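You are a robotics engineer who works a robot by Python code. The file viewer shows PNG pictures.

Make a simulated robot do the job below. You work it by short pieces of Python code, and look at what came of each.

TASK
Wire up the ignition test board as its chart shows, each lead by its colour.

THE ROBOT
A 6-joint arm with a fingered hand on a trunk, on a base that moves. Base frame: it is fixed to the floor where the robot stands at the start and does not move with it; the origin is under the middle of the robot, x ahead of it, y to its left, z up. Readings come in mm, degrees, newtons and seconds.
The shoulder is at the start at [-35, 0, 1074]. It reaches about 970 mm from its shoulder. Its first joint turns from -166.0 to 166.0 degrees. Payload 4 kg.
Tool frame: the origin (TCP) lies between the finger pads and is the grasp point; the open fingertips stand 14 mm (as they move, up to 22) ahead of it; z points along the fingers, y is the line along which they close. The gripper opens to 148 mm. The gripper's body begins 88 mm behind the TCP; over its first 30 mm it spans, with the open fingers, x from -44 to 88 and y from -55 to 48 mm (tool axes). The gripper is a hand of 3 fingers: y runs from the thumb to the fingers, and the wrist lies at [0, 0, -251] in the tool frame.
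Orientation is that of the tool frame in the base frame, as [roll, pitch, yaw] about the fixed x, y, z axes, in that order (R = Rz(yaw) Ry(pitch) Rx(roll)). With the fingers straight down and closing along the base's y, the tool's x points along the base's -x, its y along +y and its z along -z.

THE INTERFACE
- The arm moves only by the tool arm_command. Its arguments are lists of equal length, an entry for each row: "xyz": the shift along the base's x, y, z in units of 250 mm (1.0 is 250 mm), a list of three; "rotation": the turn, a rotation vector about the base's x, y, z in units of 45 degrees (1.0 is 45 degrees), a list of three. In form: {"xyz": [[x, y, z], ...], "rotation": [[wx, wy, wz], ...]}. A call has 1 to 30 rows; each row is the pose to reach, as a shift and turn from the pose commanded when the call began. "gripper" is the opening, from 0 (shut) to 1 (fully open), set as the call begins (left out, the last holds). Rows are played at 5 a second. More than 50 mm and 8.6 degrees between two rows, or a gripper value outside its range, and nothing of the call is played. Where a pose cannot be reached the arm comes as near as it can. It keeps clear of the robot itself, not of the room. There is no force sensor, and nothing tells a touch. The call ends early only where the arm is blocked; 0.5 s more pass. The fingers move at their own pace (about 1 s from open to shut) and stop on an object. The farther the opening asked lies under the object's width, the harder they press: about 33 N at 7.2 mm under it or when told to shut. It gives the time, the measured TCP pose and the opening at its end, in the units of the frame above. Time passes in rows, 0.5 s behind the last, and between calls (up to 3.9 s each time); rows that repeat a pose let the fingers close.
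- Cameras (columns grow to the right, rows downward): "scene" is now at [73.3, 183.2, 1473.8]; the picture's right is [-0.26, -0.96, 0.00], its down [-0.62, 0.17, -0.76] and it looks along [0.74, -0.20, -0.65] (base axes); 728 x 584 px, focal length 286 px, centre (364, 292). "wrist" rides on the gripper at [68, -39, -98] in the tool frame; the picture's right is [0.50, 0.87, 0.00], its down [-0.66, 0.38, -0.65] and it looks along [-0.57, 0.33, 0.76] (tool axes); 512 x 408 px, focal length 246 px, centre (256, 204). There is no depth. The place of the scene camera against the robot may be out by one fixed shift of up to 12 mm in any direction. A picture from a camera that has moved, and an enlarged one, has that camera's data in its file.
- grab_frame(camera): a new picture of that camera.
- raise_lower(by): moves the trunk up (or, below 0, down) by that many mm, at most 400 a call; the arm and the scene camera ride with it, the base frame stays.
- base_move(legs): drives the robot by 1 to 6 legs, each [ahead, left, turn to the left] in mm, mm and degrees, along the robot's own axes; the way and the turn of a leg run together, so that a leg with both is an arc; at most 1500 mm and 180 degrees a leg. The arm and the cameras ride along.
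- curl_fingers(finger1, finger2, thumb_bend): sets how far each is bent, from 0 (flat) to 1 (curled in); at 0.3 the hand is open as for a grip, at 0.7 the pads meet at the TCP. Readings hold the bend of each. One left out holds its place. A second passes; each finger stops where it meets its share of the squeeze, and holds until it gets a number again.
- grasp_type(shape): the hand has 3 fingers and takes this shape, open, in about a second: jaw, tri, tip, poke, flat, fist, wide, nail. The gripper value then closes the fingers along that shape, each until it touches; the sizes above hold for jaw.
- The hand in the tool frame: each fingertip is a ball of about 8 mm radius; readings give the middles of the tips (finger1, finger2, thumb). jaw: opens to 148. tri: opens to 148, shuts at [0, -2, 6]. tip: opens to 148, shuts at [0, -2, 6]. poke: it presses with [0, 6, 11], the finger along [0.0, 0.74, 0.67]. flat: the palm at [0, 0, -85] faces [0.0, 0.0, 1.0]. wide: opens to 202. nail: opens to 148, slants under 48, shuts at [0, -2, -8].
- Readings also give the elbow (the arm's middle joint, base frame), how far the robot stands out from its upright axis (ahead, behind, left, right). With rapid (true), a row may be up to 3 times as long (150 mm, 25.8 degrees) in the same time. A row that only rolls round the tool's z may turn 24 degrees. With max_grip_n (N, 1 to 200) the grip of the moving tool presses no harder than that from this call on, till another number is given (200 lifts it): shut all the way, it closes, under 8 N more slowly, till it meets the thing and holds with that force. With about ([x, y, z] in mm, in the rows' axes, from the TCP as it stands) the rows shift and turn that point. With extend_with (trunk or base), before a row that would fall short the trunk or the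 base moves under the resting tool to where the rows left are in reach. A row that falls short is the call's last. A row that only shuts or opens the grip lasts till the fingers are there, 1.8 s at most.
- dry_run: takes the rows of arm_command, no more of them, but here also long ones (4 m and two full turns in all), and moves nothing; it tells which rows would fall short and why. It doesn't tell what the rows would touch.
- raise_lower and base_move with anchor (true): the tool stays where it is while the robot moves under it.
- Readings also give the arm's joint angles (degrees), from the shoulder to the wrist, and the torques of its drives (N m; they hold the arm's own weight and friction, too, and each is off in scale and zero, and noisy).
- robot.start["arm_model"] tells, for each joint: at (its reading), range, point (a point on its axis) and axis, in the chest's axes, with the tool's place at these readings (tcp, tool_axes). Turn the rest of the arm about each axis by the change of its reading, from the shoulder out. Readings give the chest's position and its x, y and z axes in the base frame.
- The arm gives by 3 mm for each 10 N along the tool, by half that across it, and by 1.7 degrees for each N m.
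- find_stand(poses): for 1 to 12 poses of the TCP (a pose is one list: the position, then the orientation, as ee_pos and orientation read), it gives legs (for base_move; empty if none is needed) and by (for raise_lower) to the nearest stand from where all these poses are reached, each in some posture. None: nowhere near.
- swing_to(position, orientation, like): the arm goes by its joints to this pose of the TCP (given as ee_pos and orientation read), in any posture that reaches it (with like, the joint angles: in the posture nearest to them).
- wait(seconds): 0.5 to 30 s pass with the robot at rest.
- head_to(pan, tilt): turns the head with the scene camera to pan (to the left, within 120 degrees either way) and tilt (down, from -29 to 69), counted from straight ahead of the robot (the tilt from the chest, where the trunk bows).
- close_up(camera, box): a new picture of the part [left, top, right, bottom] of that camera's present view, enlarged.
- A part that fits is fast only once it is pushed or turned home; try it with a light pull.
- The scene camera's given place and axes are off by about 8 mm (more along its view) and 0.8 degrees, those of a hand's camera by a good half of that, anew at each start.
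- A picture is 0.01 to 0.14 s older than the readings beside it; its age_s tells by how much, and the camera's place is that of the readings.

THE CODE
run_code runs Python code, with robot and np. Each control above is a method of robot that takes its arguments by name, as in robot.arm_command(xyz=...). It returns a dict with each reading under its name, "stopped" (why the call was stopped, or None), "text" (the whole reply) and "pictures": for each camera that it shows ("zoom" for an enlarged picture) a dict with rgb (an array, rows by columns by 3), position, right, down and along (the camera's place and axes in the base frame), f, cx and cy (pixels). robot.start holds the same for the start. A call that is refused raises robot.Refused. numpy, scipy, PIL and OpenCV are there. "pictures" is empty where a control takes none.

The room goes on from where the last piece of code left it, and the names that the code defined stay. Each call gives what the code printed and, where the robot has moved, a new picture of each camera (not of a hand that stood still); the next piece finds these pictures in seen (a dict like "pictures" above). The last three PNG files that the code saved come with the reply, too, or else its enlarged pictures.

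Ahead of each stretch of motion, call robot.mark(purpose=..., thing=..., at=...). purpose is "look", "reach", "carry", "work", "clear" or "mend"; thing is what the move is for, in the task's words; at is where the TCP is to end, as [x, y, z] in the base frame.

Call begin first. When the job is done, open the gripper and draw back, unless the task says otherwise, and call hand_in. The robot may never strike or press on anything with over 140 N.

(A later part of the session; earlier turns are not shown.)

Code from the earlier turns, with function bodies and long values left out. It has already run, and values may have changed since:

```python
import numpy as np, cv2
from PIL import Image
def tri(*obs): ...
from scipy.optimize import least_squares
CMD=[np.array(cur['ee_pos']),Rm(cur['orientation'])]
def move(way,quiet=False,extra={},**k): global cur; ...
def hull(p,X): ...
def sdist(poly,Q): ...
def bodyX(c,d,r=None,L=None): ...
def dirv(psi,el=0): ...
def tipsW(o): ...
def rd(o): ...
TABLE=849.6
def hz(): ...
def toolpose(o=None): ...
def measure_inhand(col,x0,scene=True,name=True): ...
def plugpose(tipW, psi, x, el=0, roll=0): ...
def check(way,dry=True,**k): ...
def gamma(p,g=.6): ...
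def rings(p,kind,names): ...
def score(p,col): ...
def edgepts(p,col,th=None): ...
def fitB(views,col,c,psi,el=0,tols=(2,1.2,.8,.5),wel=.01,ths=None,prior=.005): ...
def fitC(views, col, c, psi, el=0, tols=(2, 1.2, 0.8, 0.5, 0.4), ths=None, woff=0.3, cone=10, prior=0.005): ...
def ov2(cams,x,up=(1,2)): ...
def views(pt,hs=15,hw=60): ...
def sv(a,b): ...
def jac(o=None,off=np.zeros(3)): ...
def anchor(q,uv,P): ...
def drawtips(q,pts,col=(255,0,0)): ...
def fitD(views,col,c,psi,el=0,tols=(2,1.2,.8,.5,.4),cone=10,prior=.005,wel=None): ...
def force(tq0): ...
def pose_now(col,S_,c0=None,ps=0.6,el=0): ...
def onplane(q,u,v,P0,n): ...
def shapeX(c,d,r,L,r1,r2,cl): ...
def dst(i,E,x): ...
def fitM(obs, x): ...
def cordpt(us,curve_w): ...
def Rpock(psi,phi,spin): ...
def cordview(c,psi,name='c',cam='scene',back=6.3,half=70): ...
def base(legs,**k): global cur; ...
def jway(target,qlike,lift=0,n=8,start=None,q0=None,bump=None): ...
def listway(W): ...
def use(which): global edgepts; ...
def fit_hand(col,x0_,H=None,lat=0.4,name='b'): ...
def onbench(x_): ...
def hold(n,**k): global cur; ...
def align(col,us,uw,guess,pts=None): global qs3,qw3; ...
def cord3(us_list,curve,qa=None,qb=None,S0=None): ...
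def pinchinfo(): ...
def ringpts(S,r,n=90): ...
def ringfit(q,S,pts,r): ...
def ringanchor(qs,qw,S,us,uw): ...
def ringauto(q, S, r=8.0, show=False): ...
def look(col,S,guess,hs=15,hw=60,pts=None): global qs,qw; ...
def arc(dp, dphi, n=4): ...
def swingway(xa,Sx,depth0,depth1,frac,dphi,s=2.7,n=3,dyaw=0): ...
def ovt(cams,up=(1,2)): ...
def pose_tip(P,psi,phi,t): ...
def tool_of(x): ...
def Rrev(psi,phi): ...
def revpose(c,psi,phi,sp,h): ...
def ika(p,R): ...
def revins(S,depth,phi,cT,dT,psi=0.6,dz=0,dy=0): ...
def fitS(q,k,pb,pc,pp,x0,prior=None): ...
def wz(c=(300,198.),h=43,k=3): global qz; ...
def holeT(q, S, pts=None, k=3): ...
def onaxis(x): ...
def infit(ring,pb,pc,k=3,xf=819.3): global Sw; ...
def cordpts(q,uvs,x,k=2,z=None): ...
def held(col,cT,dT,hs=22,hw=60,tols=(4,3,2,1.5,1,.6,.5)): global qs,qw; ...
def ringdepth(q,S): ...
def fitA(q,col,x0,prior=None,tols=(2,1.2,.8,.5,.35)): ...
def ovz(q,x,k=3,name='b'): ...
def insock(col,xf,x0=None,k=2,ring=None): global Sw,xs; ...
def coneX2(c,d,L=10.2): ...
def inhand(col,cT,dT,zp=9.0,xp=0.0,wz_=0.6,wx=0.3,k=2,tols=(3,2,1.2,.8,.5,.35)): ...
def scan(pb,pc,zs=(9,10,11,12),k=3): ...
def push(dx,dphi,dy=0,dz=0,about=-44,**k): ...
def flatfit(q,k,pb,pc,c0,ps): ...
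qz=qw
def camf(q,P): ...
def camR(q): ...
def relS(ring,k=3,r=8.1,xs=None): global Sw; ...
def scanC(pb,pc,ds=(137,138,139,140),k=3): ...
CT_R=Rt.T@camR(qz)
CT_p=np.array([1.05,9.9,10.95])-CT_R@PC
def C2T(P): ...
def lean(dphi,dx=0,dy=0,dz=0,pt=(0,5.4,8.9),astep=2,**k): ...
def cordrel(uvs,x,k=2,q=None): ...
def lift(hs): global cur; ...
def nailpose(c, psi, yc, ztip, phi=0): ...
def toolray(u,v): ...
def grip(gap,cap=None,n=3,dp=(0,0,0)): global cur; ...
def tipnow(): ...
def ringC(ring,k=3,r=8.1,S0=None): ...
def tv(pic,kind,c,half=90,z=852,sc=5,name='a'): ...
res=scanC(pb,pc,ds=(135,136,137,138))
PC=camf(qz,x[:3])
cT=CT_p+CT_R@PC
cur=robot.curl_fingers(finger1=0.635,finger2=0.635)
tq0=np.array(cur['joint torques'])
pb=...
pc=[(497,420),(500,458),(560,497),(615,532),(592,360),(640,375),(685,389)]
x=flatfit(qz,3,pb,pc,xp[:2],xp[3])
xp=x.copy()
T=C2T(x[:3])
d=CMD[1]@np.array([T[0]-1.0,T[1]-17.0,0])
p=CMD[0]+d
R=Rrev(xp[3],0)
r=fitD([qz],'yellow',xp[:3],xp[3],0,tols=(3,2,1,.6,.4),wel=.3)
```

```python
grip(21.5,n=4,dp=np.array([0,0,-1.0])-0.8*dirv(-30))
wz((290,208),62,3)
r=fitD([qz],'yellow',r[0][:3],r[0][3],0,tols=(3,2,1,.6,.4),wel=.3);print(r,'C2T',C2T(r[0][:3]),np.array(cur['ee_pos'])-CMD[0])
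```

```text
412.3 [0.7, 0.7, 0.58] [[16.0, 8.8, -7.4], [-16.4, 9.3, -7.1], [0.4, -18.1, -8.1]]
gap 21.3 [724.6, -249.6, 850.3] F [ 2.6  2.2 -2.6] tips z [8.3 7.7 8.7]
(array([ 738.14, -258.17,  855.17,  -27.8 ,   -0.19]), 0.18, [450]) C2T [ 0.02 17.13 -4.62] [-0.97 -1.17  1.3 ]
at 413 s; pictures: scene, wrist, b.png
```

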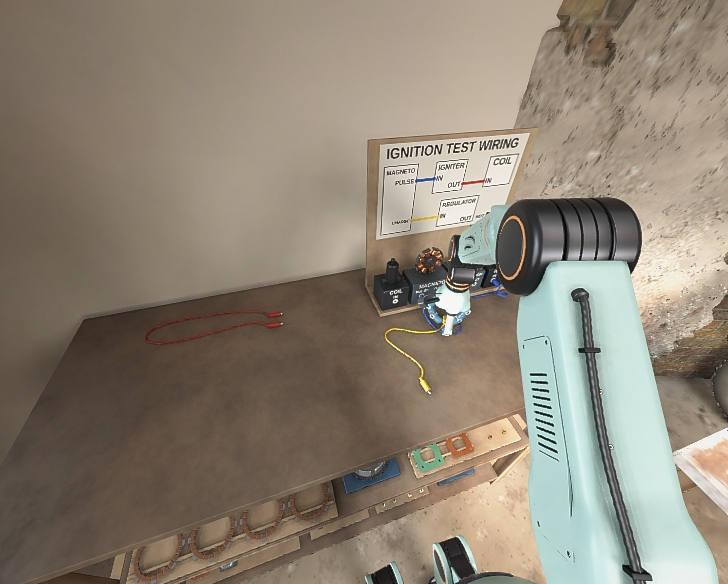

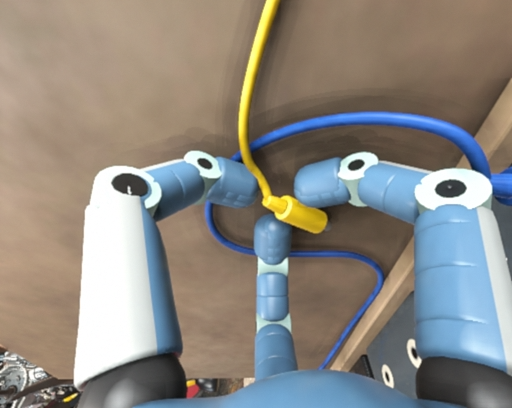

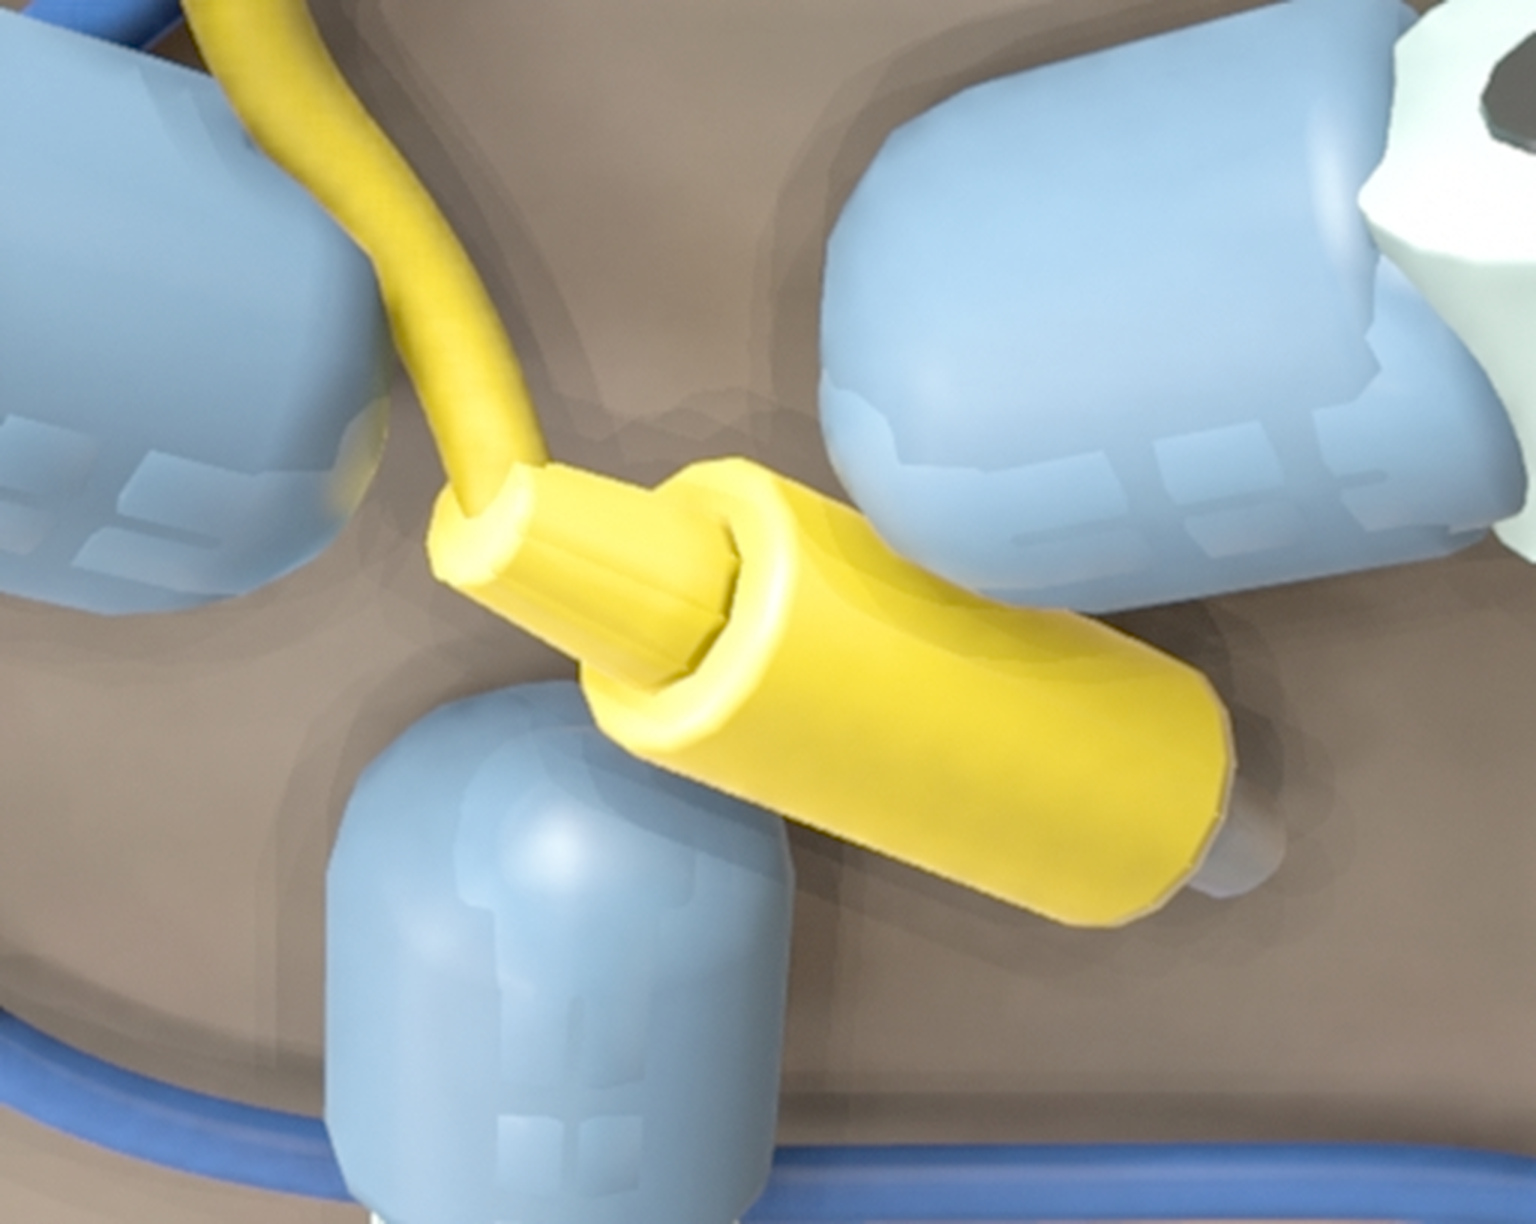

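```python
pb=[(581,668),(596,715),(635,755),(720,790),(860,843),(980,888),(1065,922),(1115,926),(1160,905),(1205,855),(1232,785),(1228,715),(1200,673),(1100,625),(860,514),(790,478),(740,458),(700,462),(670,482)]
pc=[(428,540),(438,575),(500,614),(565,650),(552,464),(600,476),(645,487)]
t,Rt=toolpose();x0=r[0].copy()
res=scanC(pb,pc,ds=(127,128,129,130))
print([x[:3].round(1) for x in res])
qs,_=views(x0[:3]-15*dirv(-30),hs=26);Image.fromarray(gamma(qs)).save('a.png')
```

```text
None [-34.71 -10.27] 0.08 cam [ 23.1    5.71 124.19] tool [ 3.19 14.67 -9.03] cone end [  5.42  -8.02 -13.32] tip-S [-62.3    6.78 -37.48]
127 [-32.76  -7.38] 0.123 cam [ 23.56   5.82 126.91] tool [ 1.83 16.   -7.03] cone end [  3.27  -6.94 -10.17] tip-S [-61.22   5.47 -38.37]
128 [-32.    -6.28] 0.151 cam [ 23.72   5.86 127.88] tool [ 1.34 16.47 -6.32] cone end [ 2.48 -6.54 -9.03] tip-S [-60.84   5.03 -38.65]
129 [-31.27  -5.2 ] 0.181 cam [ 23.88   5.9  128.84] tool [ 0.85 16.94 -5.61] cone end [ 1.7  -6.13 -7.89] tip-S [-60.47   4.6  -38.94]
130 [-30.52  -4.06] 0.214 cam [ 24.05   5.94 129.81] tool [ 0.36 17.41 -4.91] cone end [ 0.9  -5.71 -6.73] tip-S [-60.11   4.18 -39.21]
[array([ 737.5, -254.2,  859.6]), array([ 738. , -256.1,  857.6]), array([ 738.2, -256.7,  856.9]), array([ 738.4, -257.4,  856.2]), array([ 738.6, -258. ,  855.5])]
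at 413 s; pictures: a.png
```

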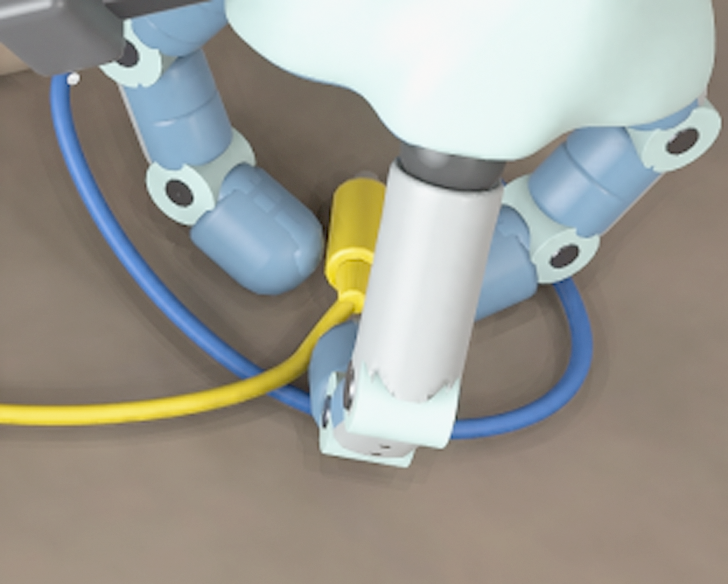

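```python
grip(16.5,n=4)
wz((290,208),62,3)
r=fitD([qz],'yellow',res[1][:3],res[1][3],res[1][4],tols=(3,2,1,.6,.4));print(r,'C2T',C2T(r[0][:3]),np.array(cur['ee_pos'])-CMD[0])
```

```text
414.2 [0.72, 0.71, 0.59] [[13.3, 7.6, -9.6], [-13.4, 7.6, -8.5], [-0.1, -16.4, -8.3]]
gap 16.3 [725.6, -248.4, 849.6] F [ 0.7  0.4 -0.3] tips z [9.7 8.5 8.2]
(array([ 738.78, -258.51,  859.16,  -17.96,   22.03]), 0.17, [256]) C2T [-1.66 16.69 -8.78] [0.03 0.03 0.6 ]
at 414 s; pictures: scene, wrist, b.png
```

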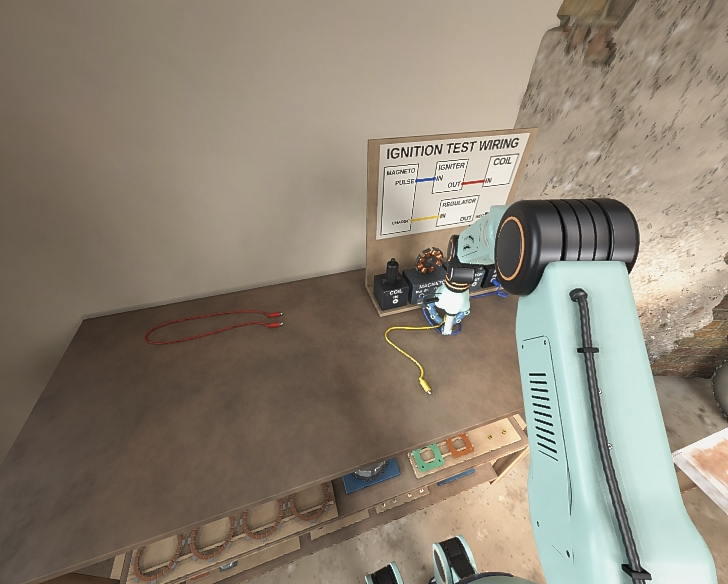

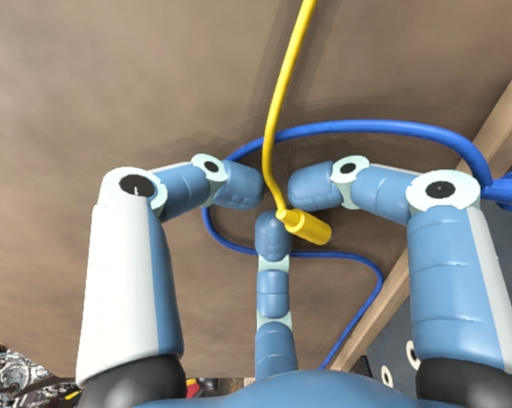

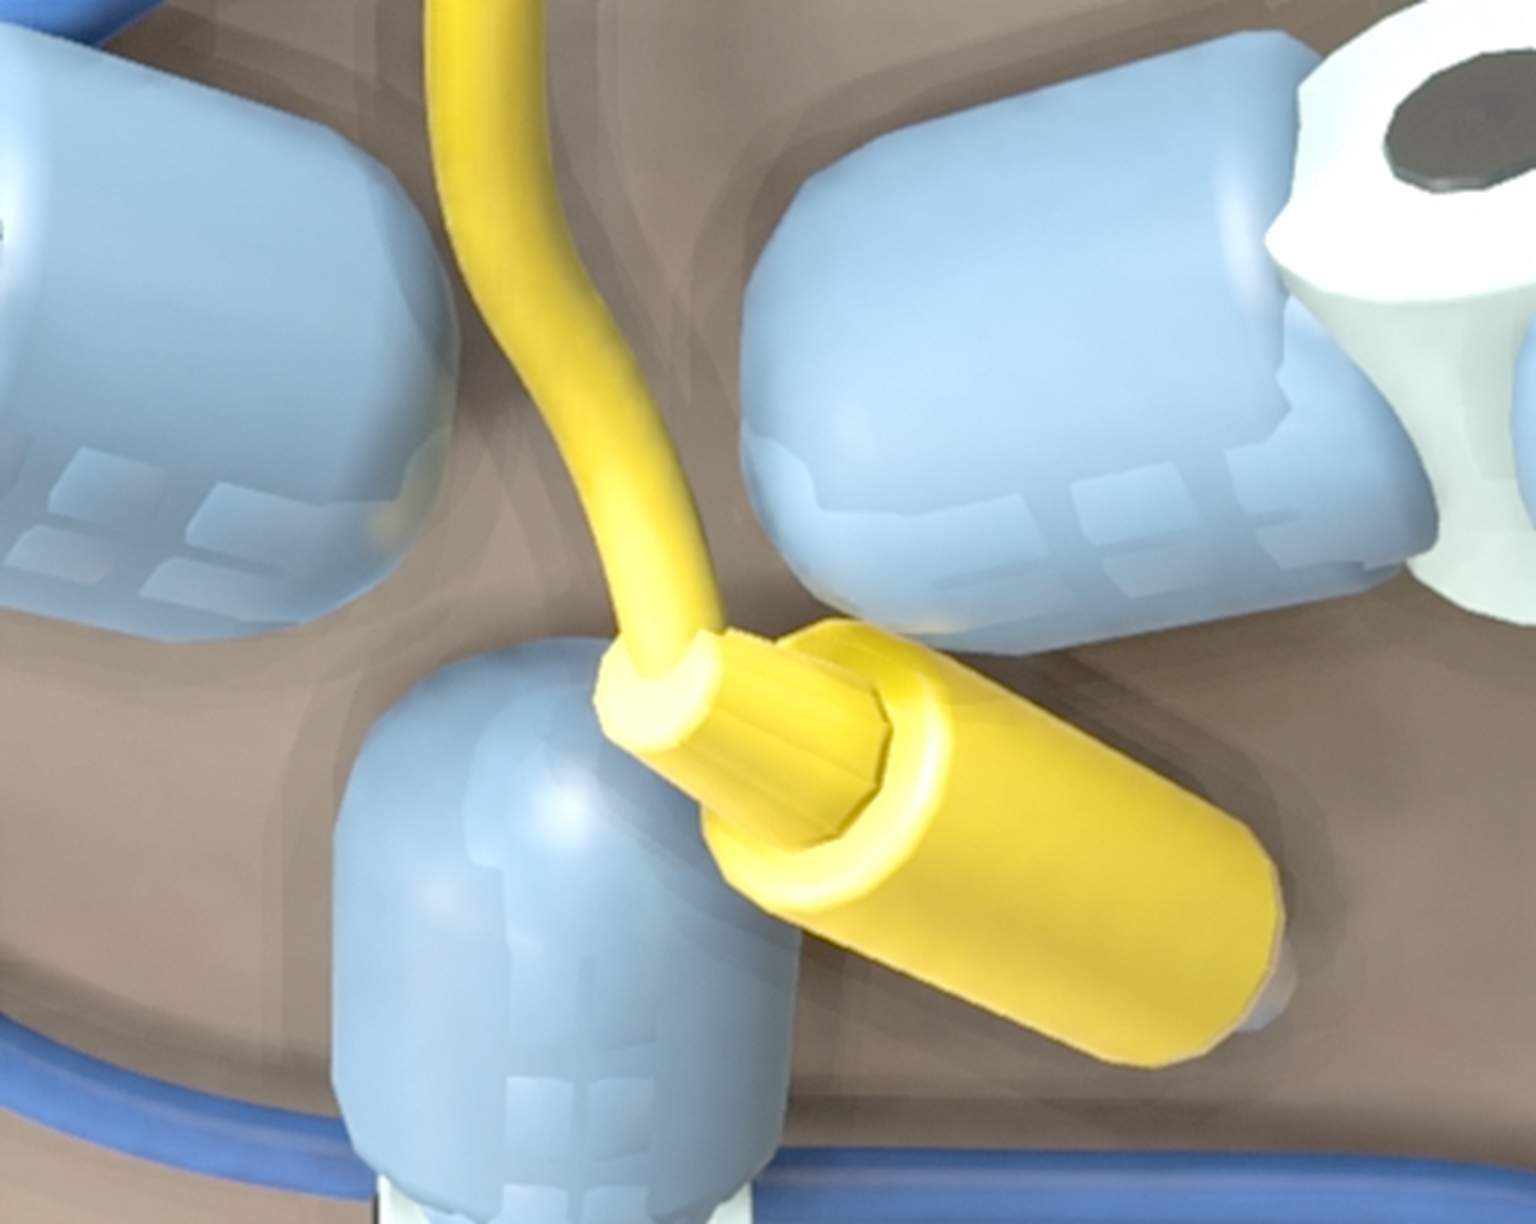

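```python
pb=[(703,830),(722,880),(765,912),(860,951),(980,1001),(1090,1056),(1155,1067),(1205,1052),(1250,1008),(1283,935),(1276,868),(1243,822),(1130,757),(1020,694),(920,639),(865,619),(825,619),(795,630)]
pc=[(595,690),(605,733),(650,766),(690,791),(728,628),(765,638)]
t,Rt=toolpose();x0=np.r_[740,-257,861,-33,-20]
res=scanC(pb,pc,ds=(121,123,125,127))
print([x[:3].round(1) for x in res],[round(x[2]+12.3*np.sin(np.radians(x[4]))-6.1*np.cos(np.radians(x[4]))-TABLE,1) for x in res],[round(x[2]+19.7*np.sin(np.radians(x[4]))-2.5-TABLE,1) for x in res])
qs,_=views(x0[:3]-8*dirv(-30),hs=18);Image.fromarray(gamma(qs)).save('a.png')
```

```text
None [-43.25 -15.7 ] 0.085 cam [ 27.08  12.02 126.36] tool [ -0.13  21.26 -11.47] cone end [  5.28  -0.39 -17.81] tip-S [-58.67  -0.62 -37.24]
121 [-34.9   -2.47] 0.829 cam [ 23.99  10.53 121.49] tool [  2.02  16.42 -14.21] cone end [  4.29  -6.64 -15.29] tip-S [-59.23   5.57 -29.46]
123 [-34.04  -1.29] 0.783 cam [ 24.46  10.74 123.43] tool [  1.03  17.55 -12.88] cone end [  2.95  -5.56 -13.48] tip-S [-58.52   4.43 -30.33]
125 [-33.21  -0.17] 0.742 cam [ 24.95  10.96 125.36] tool [  0.04  18.69 -11.55] cone end [  1.63  -4.46 -11.71] tip-S [-57.83   3.27 -31.23]
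127 [-32.31   1.07] 0.706 cam [ 25.42  11.18 127.29] tool [ -0.94  19.81 -10.22] cone end [ 0.27 -3.35 -9.88] tip-S [-57.13   2.16 -32.07]
[array([ 743.5, -259.4,  861.9]), array([ 740.3, -255.2,  864.6]), array([ 740.8, -256.6,  863.3]), array([ 741.3, -258. ,  861.9]), array([ 741.9, -259.4,  860.6])] [np.float64(3.1), np.float64(8.4), np.float64(7.3), np.float64(6.2), np.float64(5.1)] [np.float64(4.4), np.float64(11.6), np.float64(10.7), np.float64(9.8), np.float64(8.9)]
at 414 s; pictures: a.png
```

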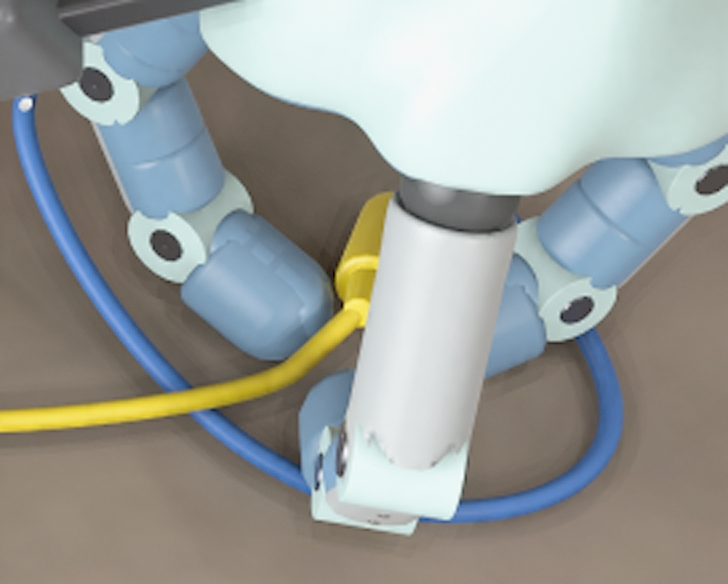

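```python
cur=robot.wait(seconds=0.6);rd(cur);print(cur['ee_pos'],'F',force(tq0))
wz((290,208),62,3)
qs,_=views(x0[:3]-8*dirv(-30),hs=18);Image.fromarray(gamma(qs)).save('a.png')
```

```text
414.9 [0.71, 0.71, 0.59] [[13.4, 8.4, -7.8], [-13.4, 7.6, -8.5], [-0.1, -16.4, -8.3]]
[725.5, -248.4, 849.7] F [ 1.6  1.4 -0.2]
at 415 s; pictures: scene, wrist, b.png, a.png
```

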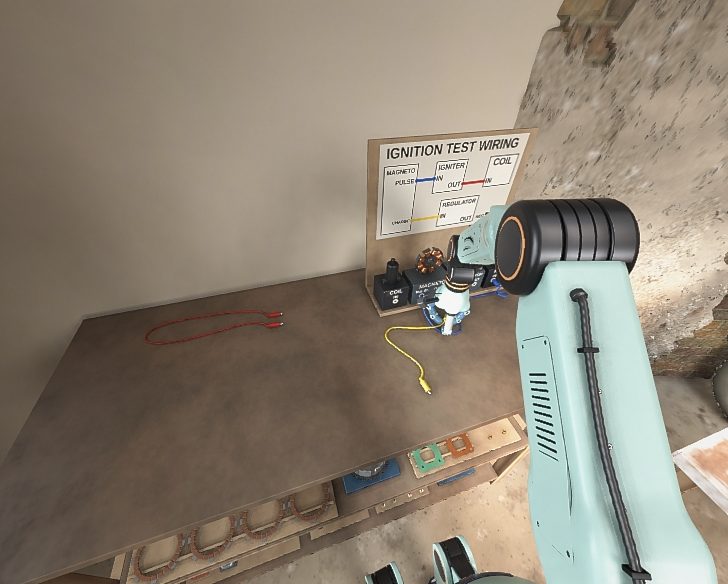

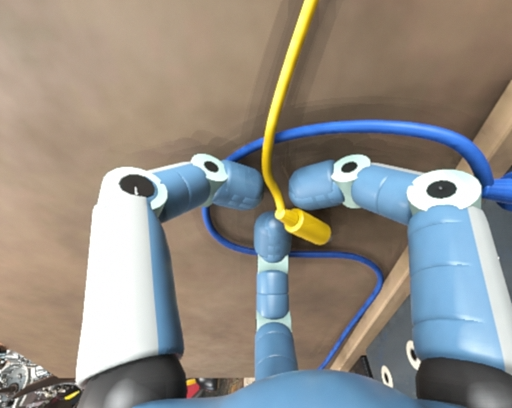

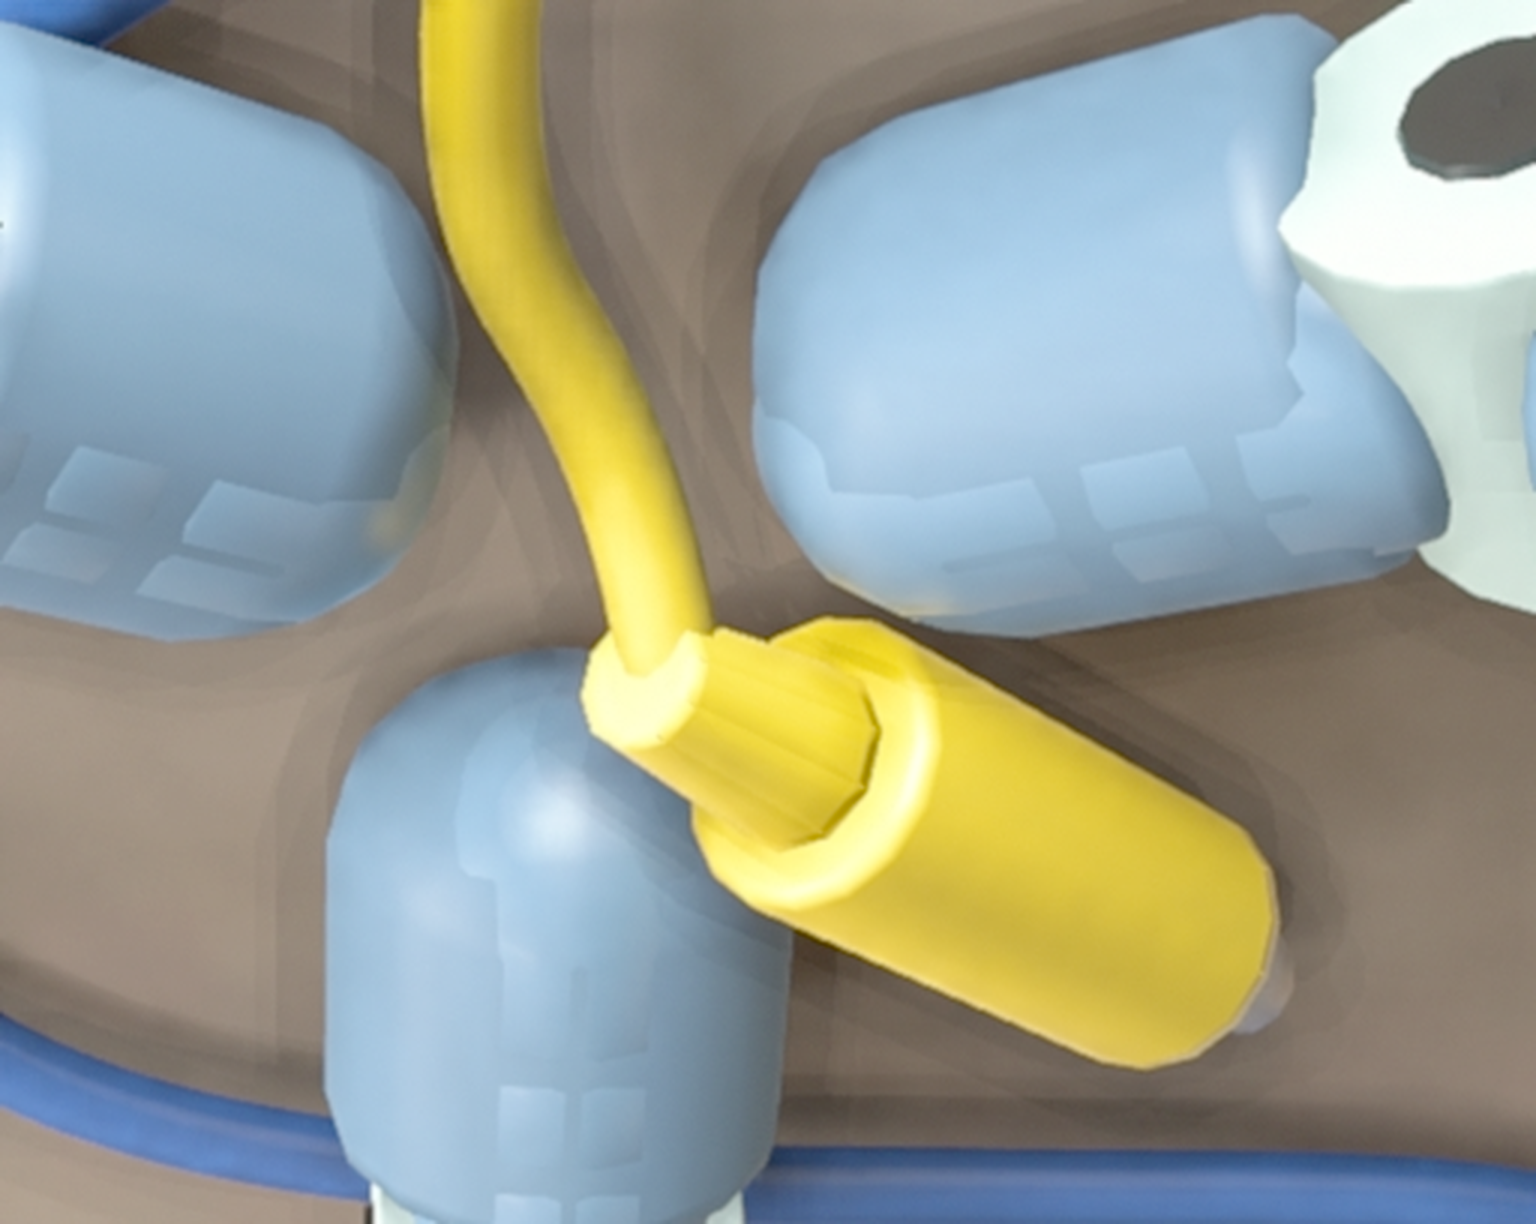

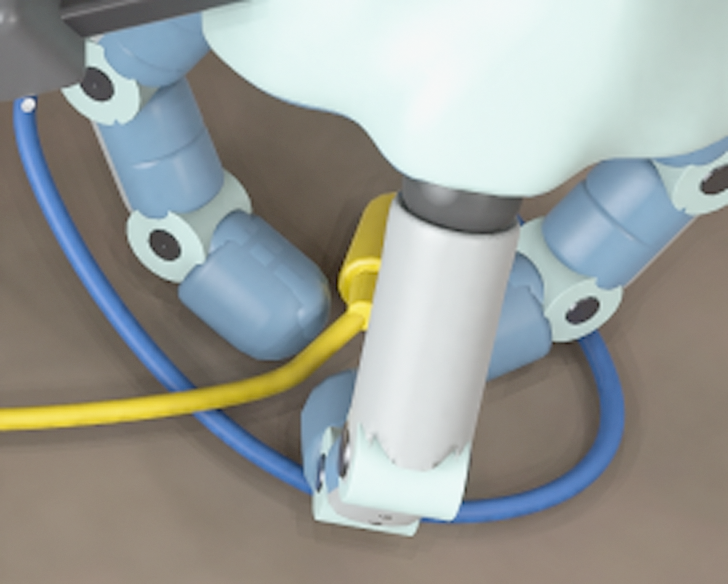

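```python
pb=[(693,812),(708,868),(750,908),(850,951),(970,1001),(1080,1056),(1145,1068),(1195,1053),(1243,1008),(1278,935),(1271,868),(1238,824),(1125,757),(1015,694),(915,641),(868,618),(825,618),(790,628)]
pc=[(582,688),(592,730),(640,764),(680,790),(718,628),(755,639)]
sb=[(338,275),(340,258),(350,232),(362,205),(372,195),(388,191),(343,295)]
sc_=[(348,305)]
def fit2(x0,w=1,shift=True):
    def f(z):
        x=z[:5];d=dirv(x[3],x[4]);r=[]
        q2=dict(qs);q2['position']=qs['position']+z[5]*qs['right']+z[6]*qs['down']
        for q,k,Ps in ((qz,3,(pb,pc)),(q2,1,(sb,sc_))):
            s=q['f']/((x[:3]-q['position'])@q['along'])
            for P_,X in zip(Ps,(bodyX(x[:3],d),coneX2(x[:3],d))): r.append(sdist(hull(q,X),np.array(P_,float)/k)/s)
        r.append(z[5:]*.15);return np.concatenate(r)
    s=least_squares(f,np.r_[x0,0,0],x_scale=[1,1,1,2,2,1,1]);return s.x,np.sqrt((s.fun**2).mean())
z,e=fit2(res[0]);x=z[:5];d=dirv(x[3],x[4]);print(z,e,'C2T',C2T(x[:3]),'rear',C2T(x[:3]-13*d),'cone end',C2T(x[:3]-23.2*d),'front edge over bench',x[2]+12.3*d[2]-6.1*np.cos(np.radians(x[4]))-TABLE)
for a,b in [((362,314),(643,692)),((325,345),(610,480)),((290,372),(490,230))]:
    P_=tri((qs,*a),(qz,b[0]/3,b[1]/3));print(P_)
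```

```text
[ 743.51 -260.39  860.92  -41.95  -14.57   -1.95   -1.33] 0.19070963464225893 C2T [ -1.    21.8  -10.43] rear [  1.78   9.54 -13.74] cone end [  3.95  -0.08 -16.35] front edge over bench 2.3188289402535247
(array([ 727.59, -249.44,  862.55]), [0.5, 0.5])
(array([ 726.08, -242.26,  858.23]), [0.5, 0.5])
(array([ 720.98, -231.56,  858.88]), [0.6, 0.6])
at 415 s; pictures: none, as the robot has not moved
```

```python
xp=x.copy()
grip(25,n=3)
p,R=revpose(xp,-40,-6,-4,27)
robot.mark(purpose='reach',thing='yellow plug',at=p.round(0).tolist())
o=move([(CMD[0]+[0,0,14],CMD[1]),(p,R)],step=6,astep=4)
cur=robot.curl_fingers(finger1=0.638,finger2=0.638,thumb_bend=0.60);cur=robot.wait(seconds=0.8);rd(cur)
wz((276,186),62,3)
qs,_=views(xp[:3]-8*dirv(-30),hs=20);Image.fromarray(gamma(qs)).save('a.png')
```

```text
416.2 [0.68, 0.69, 0.57] [[17.5, 10.3, -7.8], [-18.6, 10.1, -8.4], [0.2, -20.1, -7.9]]
gap 25.4 [723.2, -249.8, 849.8] F [5.6 3.9 0.1] tips z [8.2 8.5 8. ]
t 418.2 pos [735.3, -254.2, 883.6] err [ 0.24 -0.9   0.23] aerr [-0.28 -0.02  0.1 ] 
 q [22.0, 42.2, 0.0, 69.9, 5.8, 64.7, 15.6] tips [[18.0, 11.3, -8.2], [-18.6, 10.1, -8.4], [0.7, -20.2, -8.1]] [0.68, 0.69, 0.57] base [200.5, -43.6, 0.4] chest [136.2, -42.1, 1080.3]
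420.3 [0.64, 0.65, 0.6] [[16.9, 9.6, 4.7], [-16.4, 9.1, 5.2], [-0.1, -18.0, -1.6]]
at 420 s; pictures: scene, wrist, b.png, a.png
```

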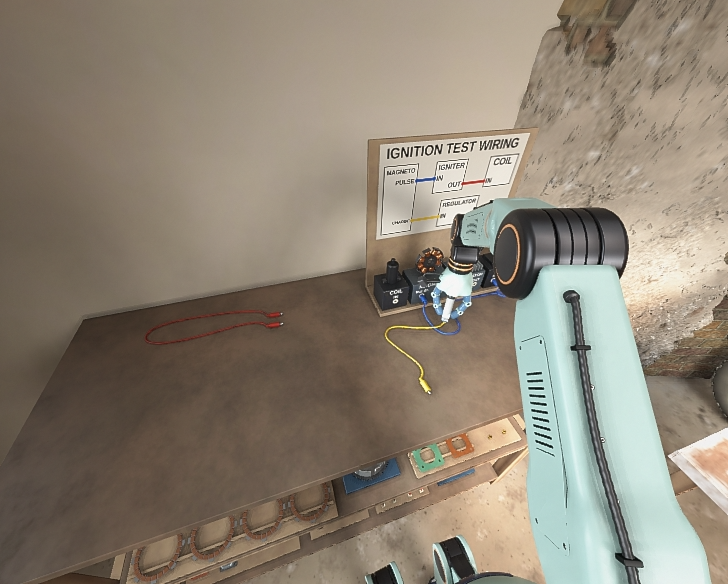

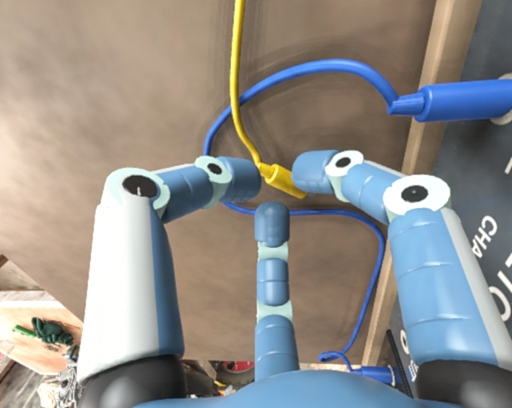

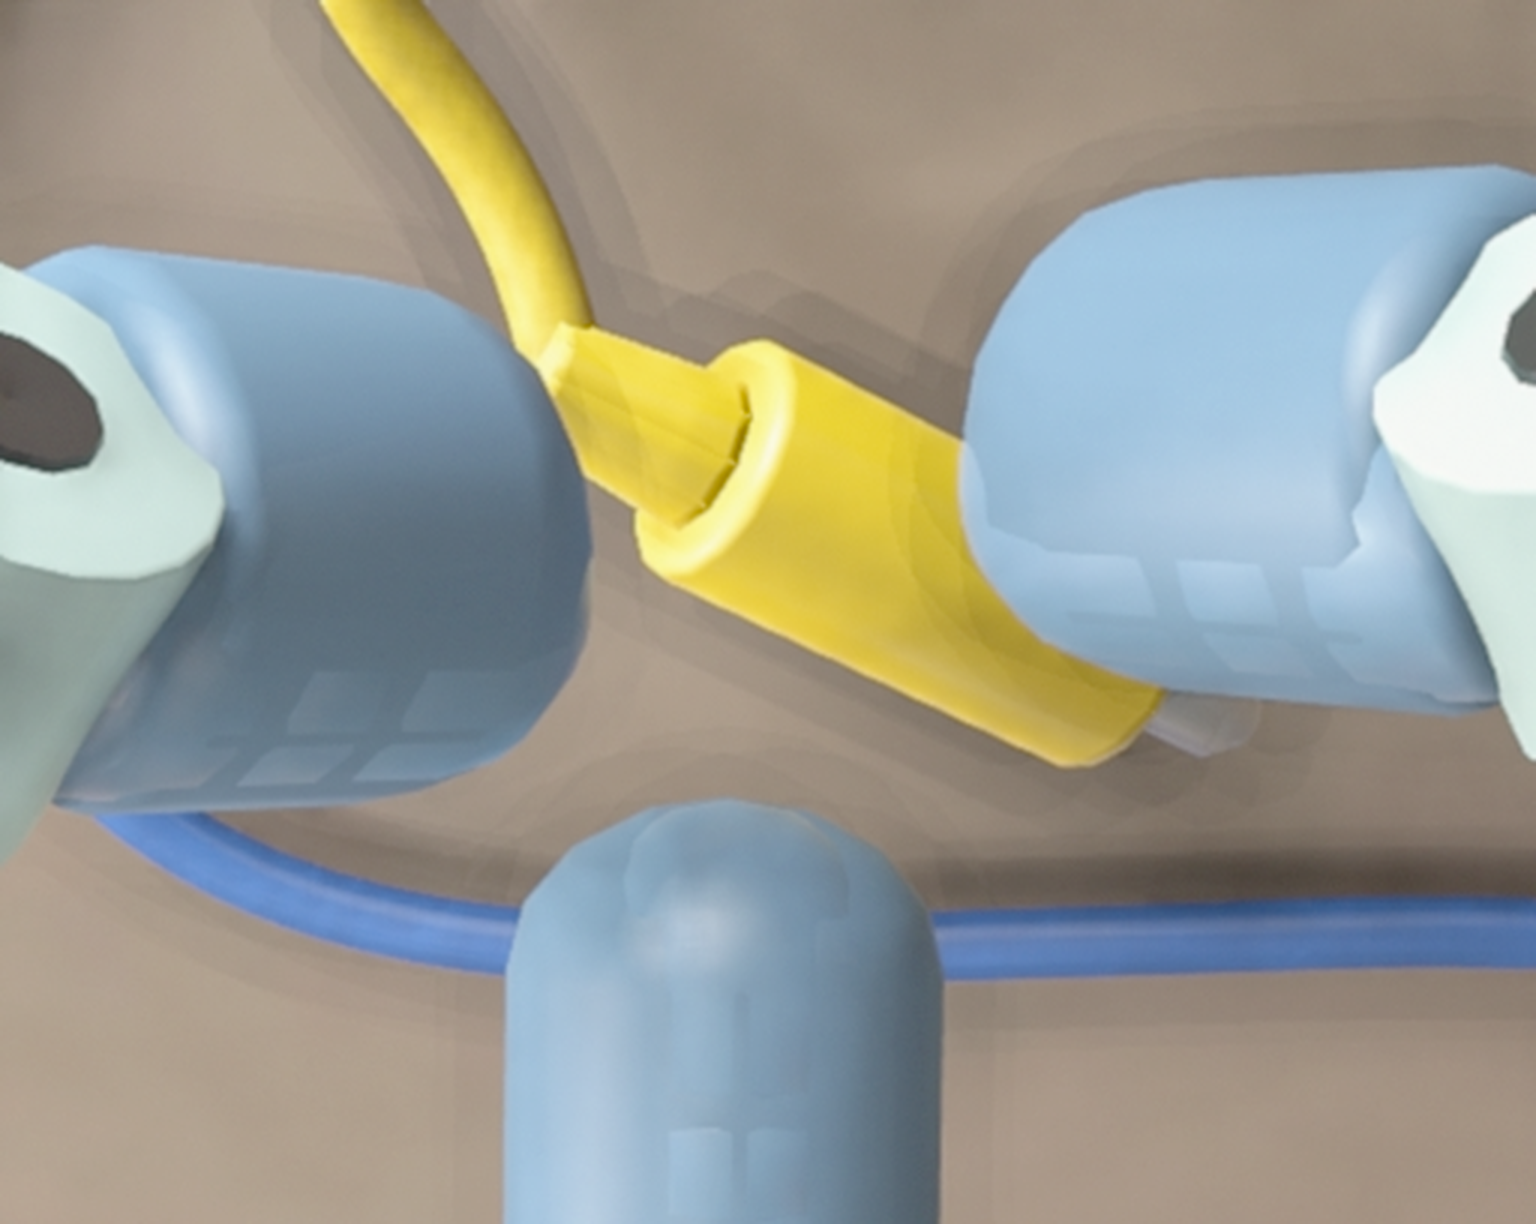

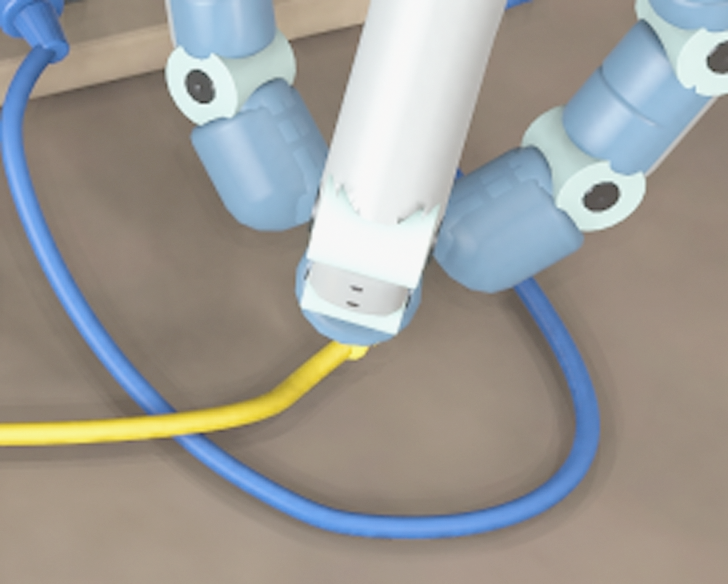

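```python
pb=[(635,520),(640,560),(665,582),(760,623),(860,668),(960,715),(1055,764),(1090,765),(1125,745),(1158,700),(958,441),(870,395),(780,344),(750,342),(720,354)]
pc=[(595,327),(650,347),(700,364),(590,475),(630,498)]
t,Rt=toolpose();x0=np.r_[742,-259,858,-38,-8]
x,fu=fitS(qz,3,pb,pc,[],x0);print(x,np.sqrt((fu**2).mean()))
x2,fu=fitS(qz,3,pb,pc,[],x0,prior=lambda x:[(x[2]+12.3*np.sin(np.radians(x[4]))-856.1)*1.5]);print(x2,np.sqrt((fu**2).mean()));tool_of(x2);xp=x2.copy()
for a,b in [((355,345),(560,355)),((275,403),(400,50))]:
    P_=tri((qs,*a),(qz,b[0]/3,b[1]/3));print(P_)
```

```text
[ 741.05 -261.99  858.61  -41.62   -9.59] 0.1296844703033768
[ 741.   -262.4   857.97  -41.16   -8.67] 0.12933075276919842
plug in tool [-2.4  12.19 24.53] [-0.02  1.    0.05] tip above bench 4.917354875218848
(array([ 725.5, -248.2,  860.6]), [0.4, 0.4])
(array([ 720.38, -232.16,  856.75]), [1.2, 1.2])
at 420 s; pictures: none, as the robot has not moved
```

```python
cur=robot.curl_fingers(thumb_bend=0.57)
p,R=revpose(xp,xp[3],-2,-4.8,15)
o=move([(p-[0,0,.3],R)],step=2.2,astep=2,extra={'max_grip_n':20});rd(cur);print(tipsW(cur)-[0,0,TABLE])
tq0=np.array(cur['joint torques'])
wz((282,192),62,3)
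r=fitD([qz],'yellow',xp[:3],xp[3],xp[4],tols=(3,2,1,.6,.4));print(r,'C2T',C2T(r[0][:3]))
```

```text
t 423.1 pos [731.1, -254.1, 871.0] err [-0.65  0.21  0.43] aerr [0.28 0.02 0.26] 
 q [21.8, 40.1, 0.0, 76.1, 5.4, 56.8, 16.6] tips [[17.9, 10.4, 6.3], [-18.3, 10.3, 5.7], [-0.2, -33.4, 5.7]] [0.63, 0.63, 0.56] base [200.5, -43.6, 0.4] chest [136.2, -42.2, 1080.3]
423.1 [0.63, 0.63, 0.56] [[17.9, 10.4, 6.3], [-18.3, 10.3, 5.7], [-0.2, -33.4, 5.7]]
[[ 750.51 -247.2    14.77]
 [ 726.75 -274.51   15.24]
 [ 705.59 -232.24   16.99]]
(array([ 742.53, -261.17,  860.17,  -43.45,  -13.39]), 0.09, [446]) C2T [ 3.2  12.47 10.63]
at 423 s; pictures: scene, wrist, b.png
```

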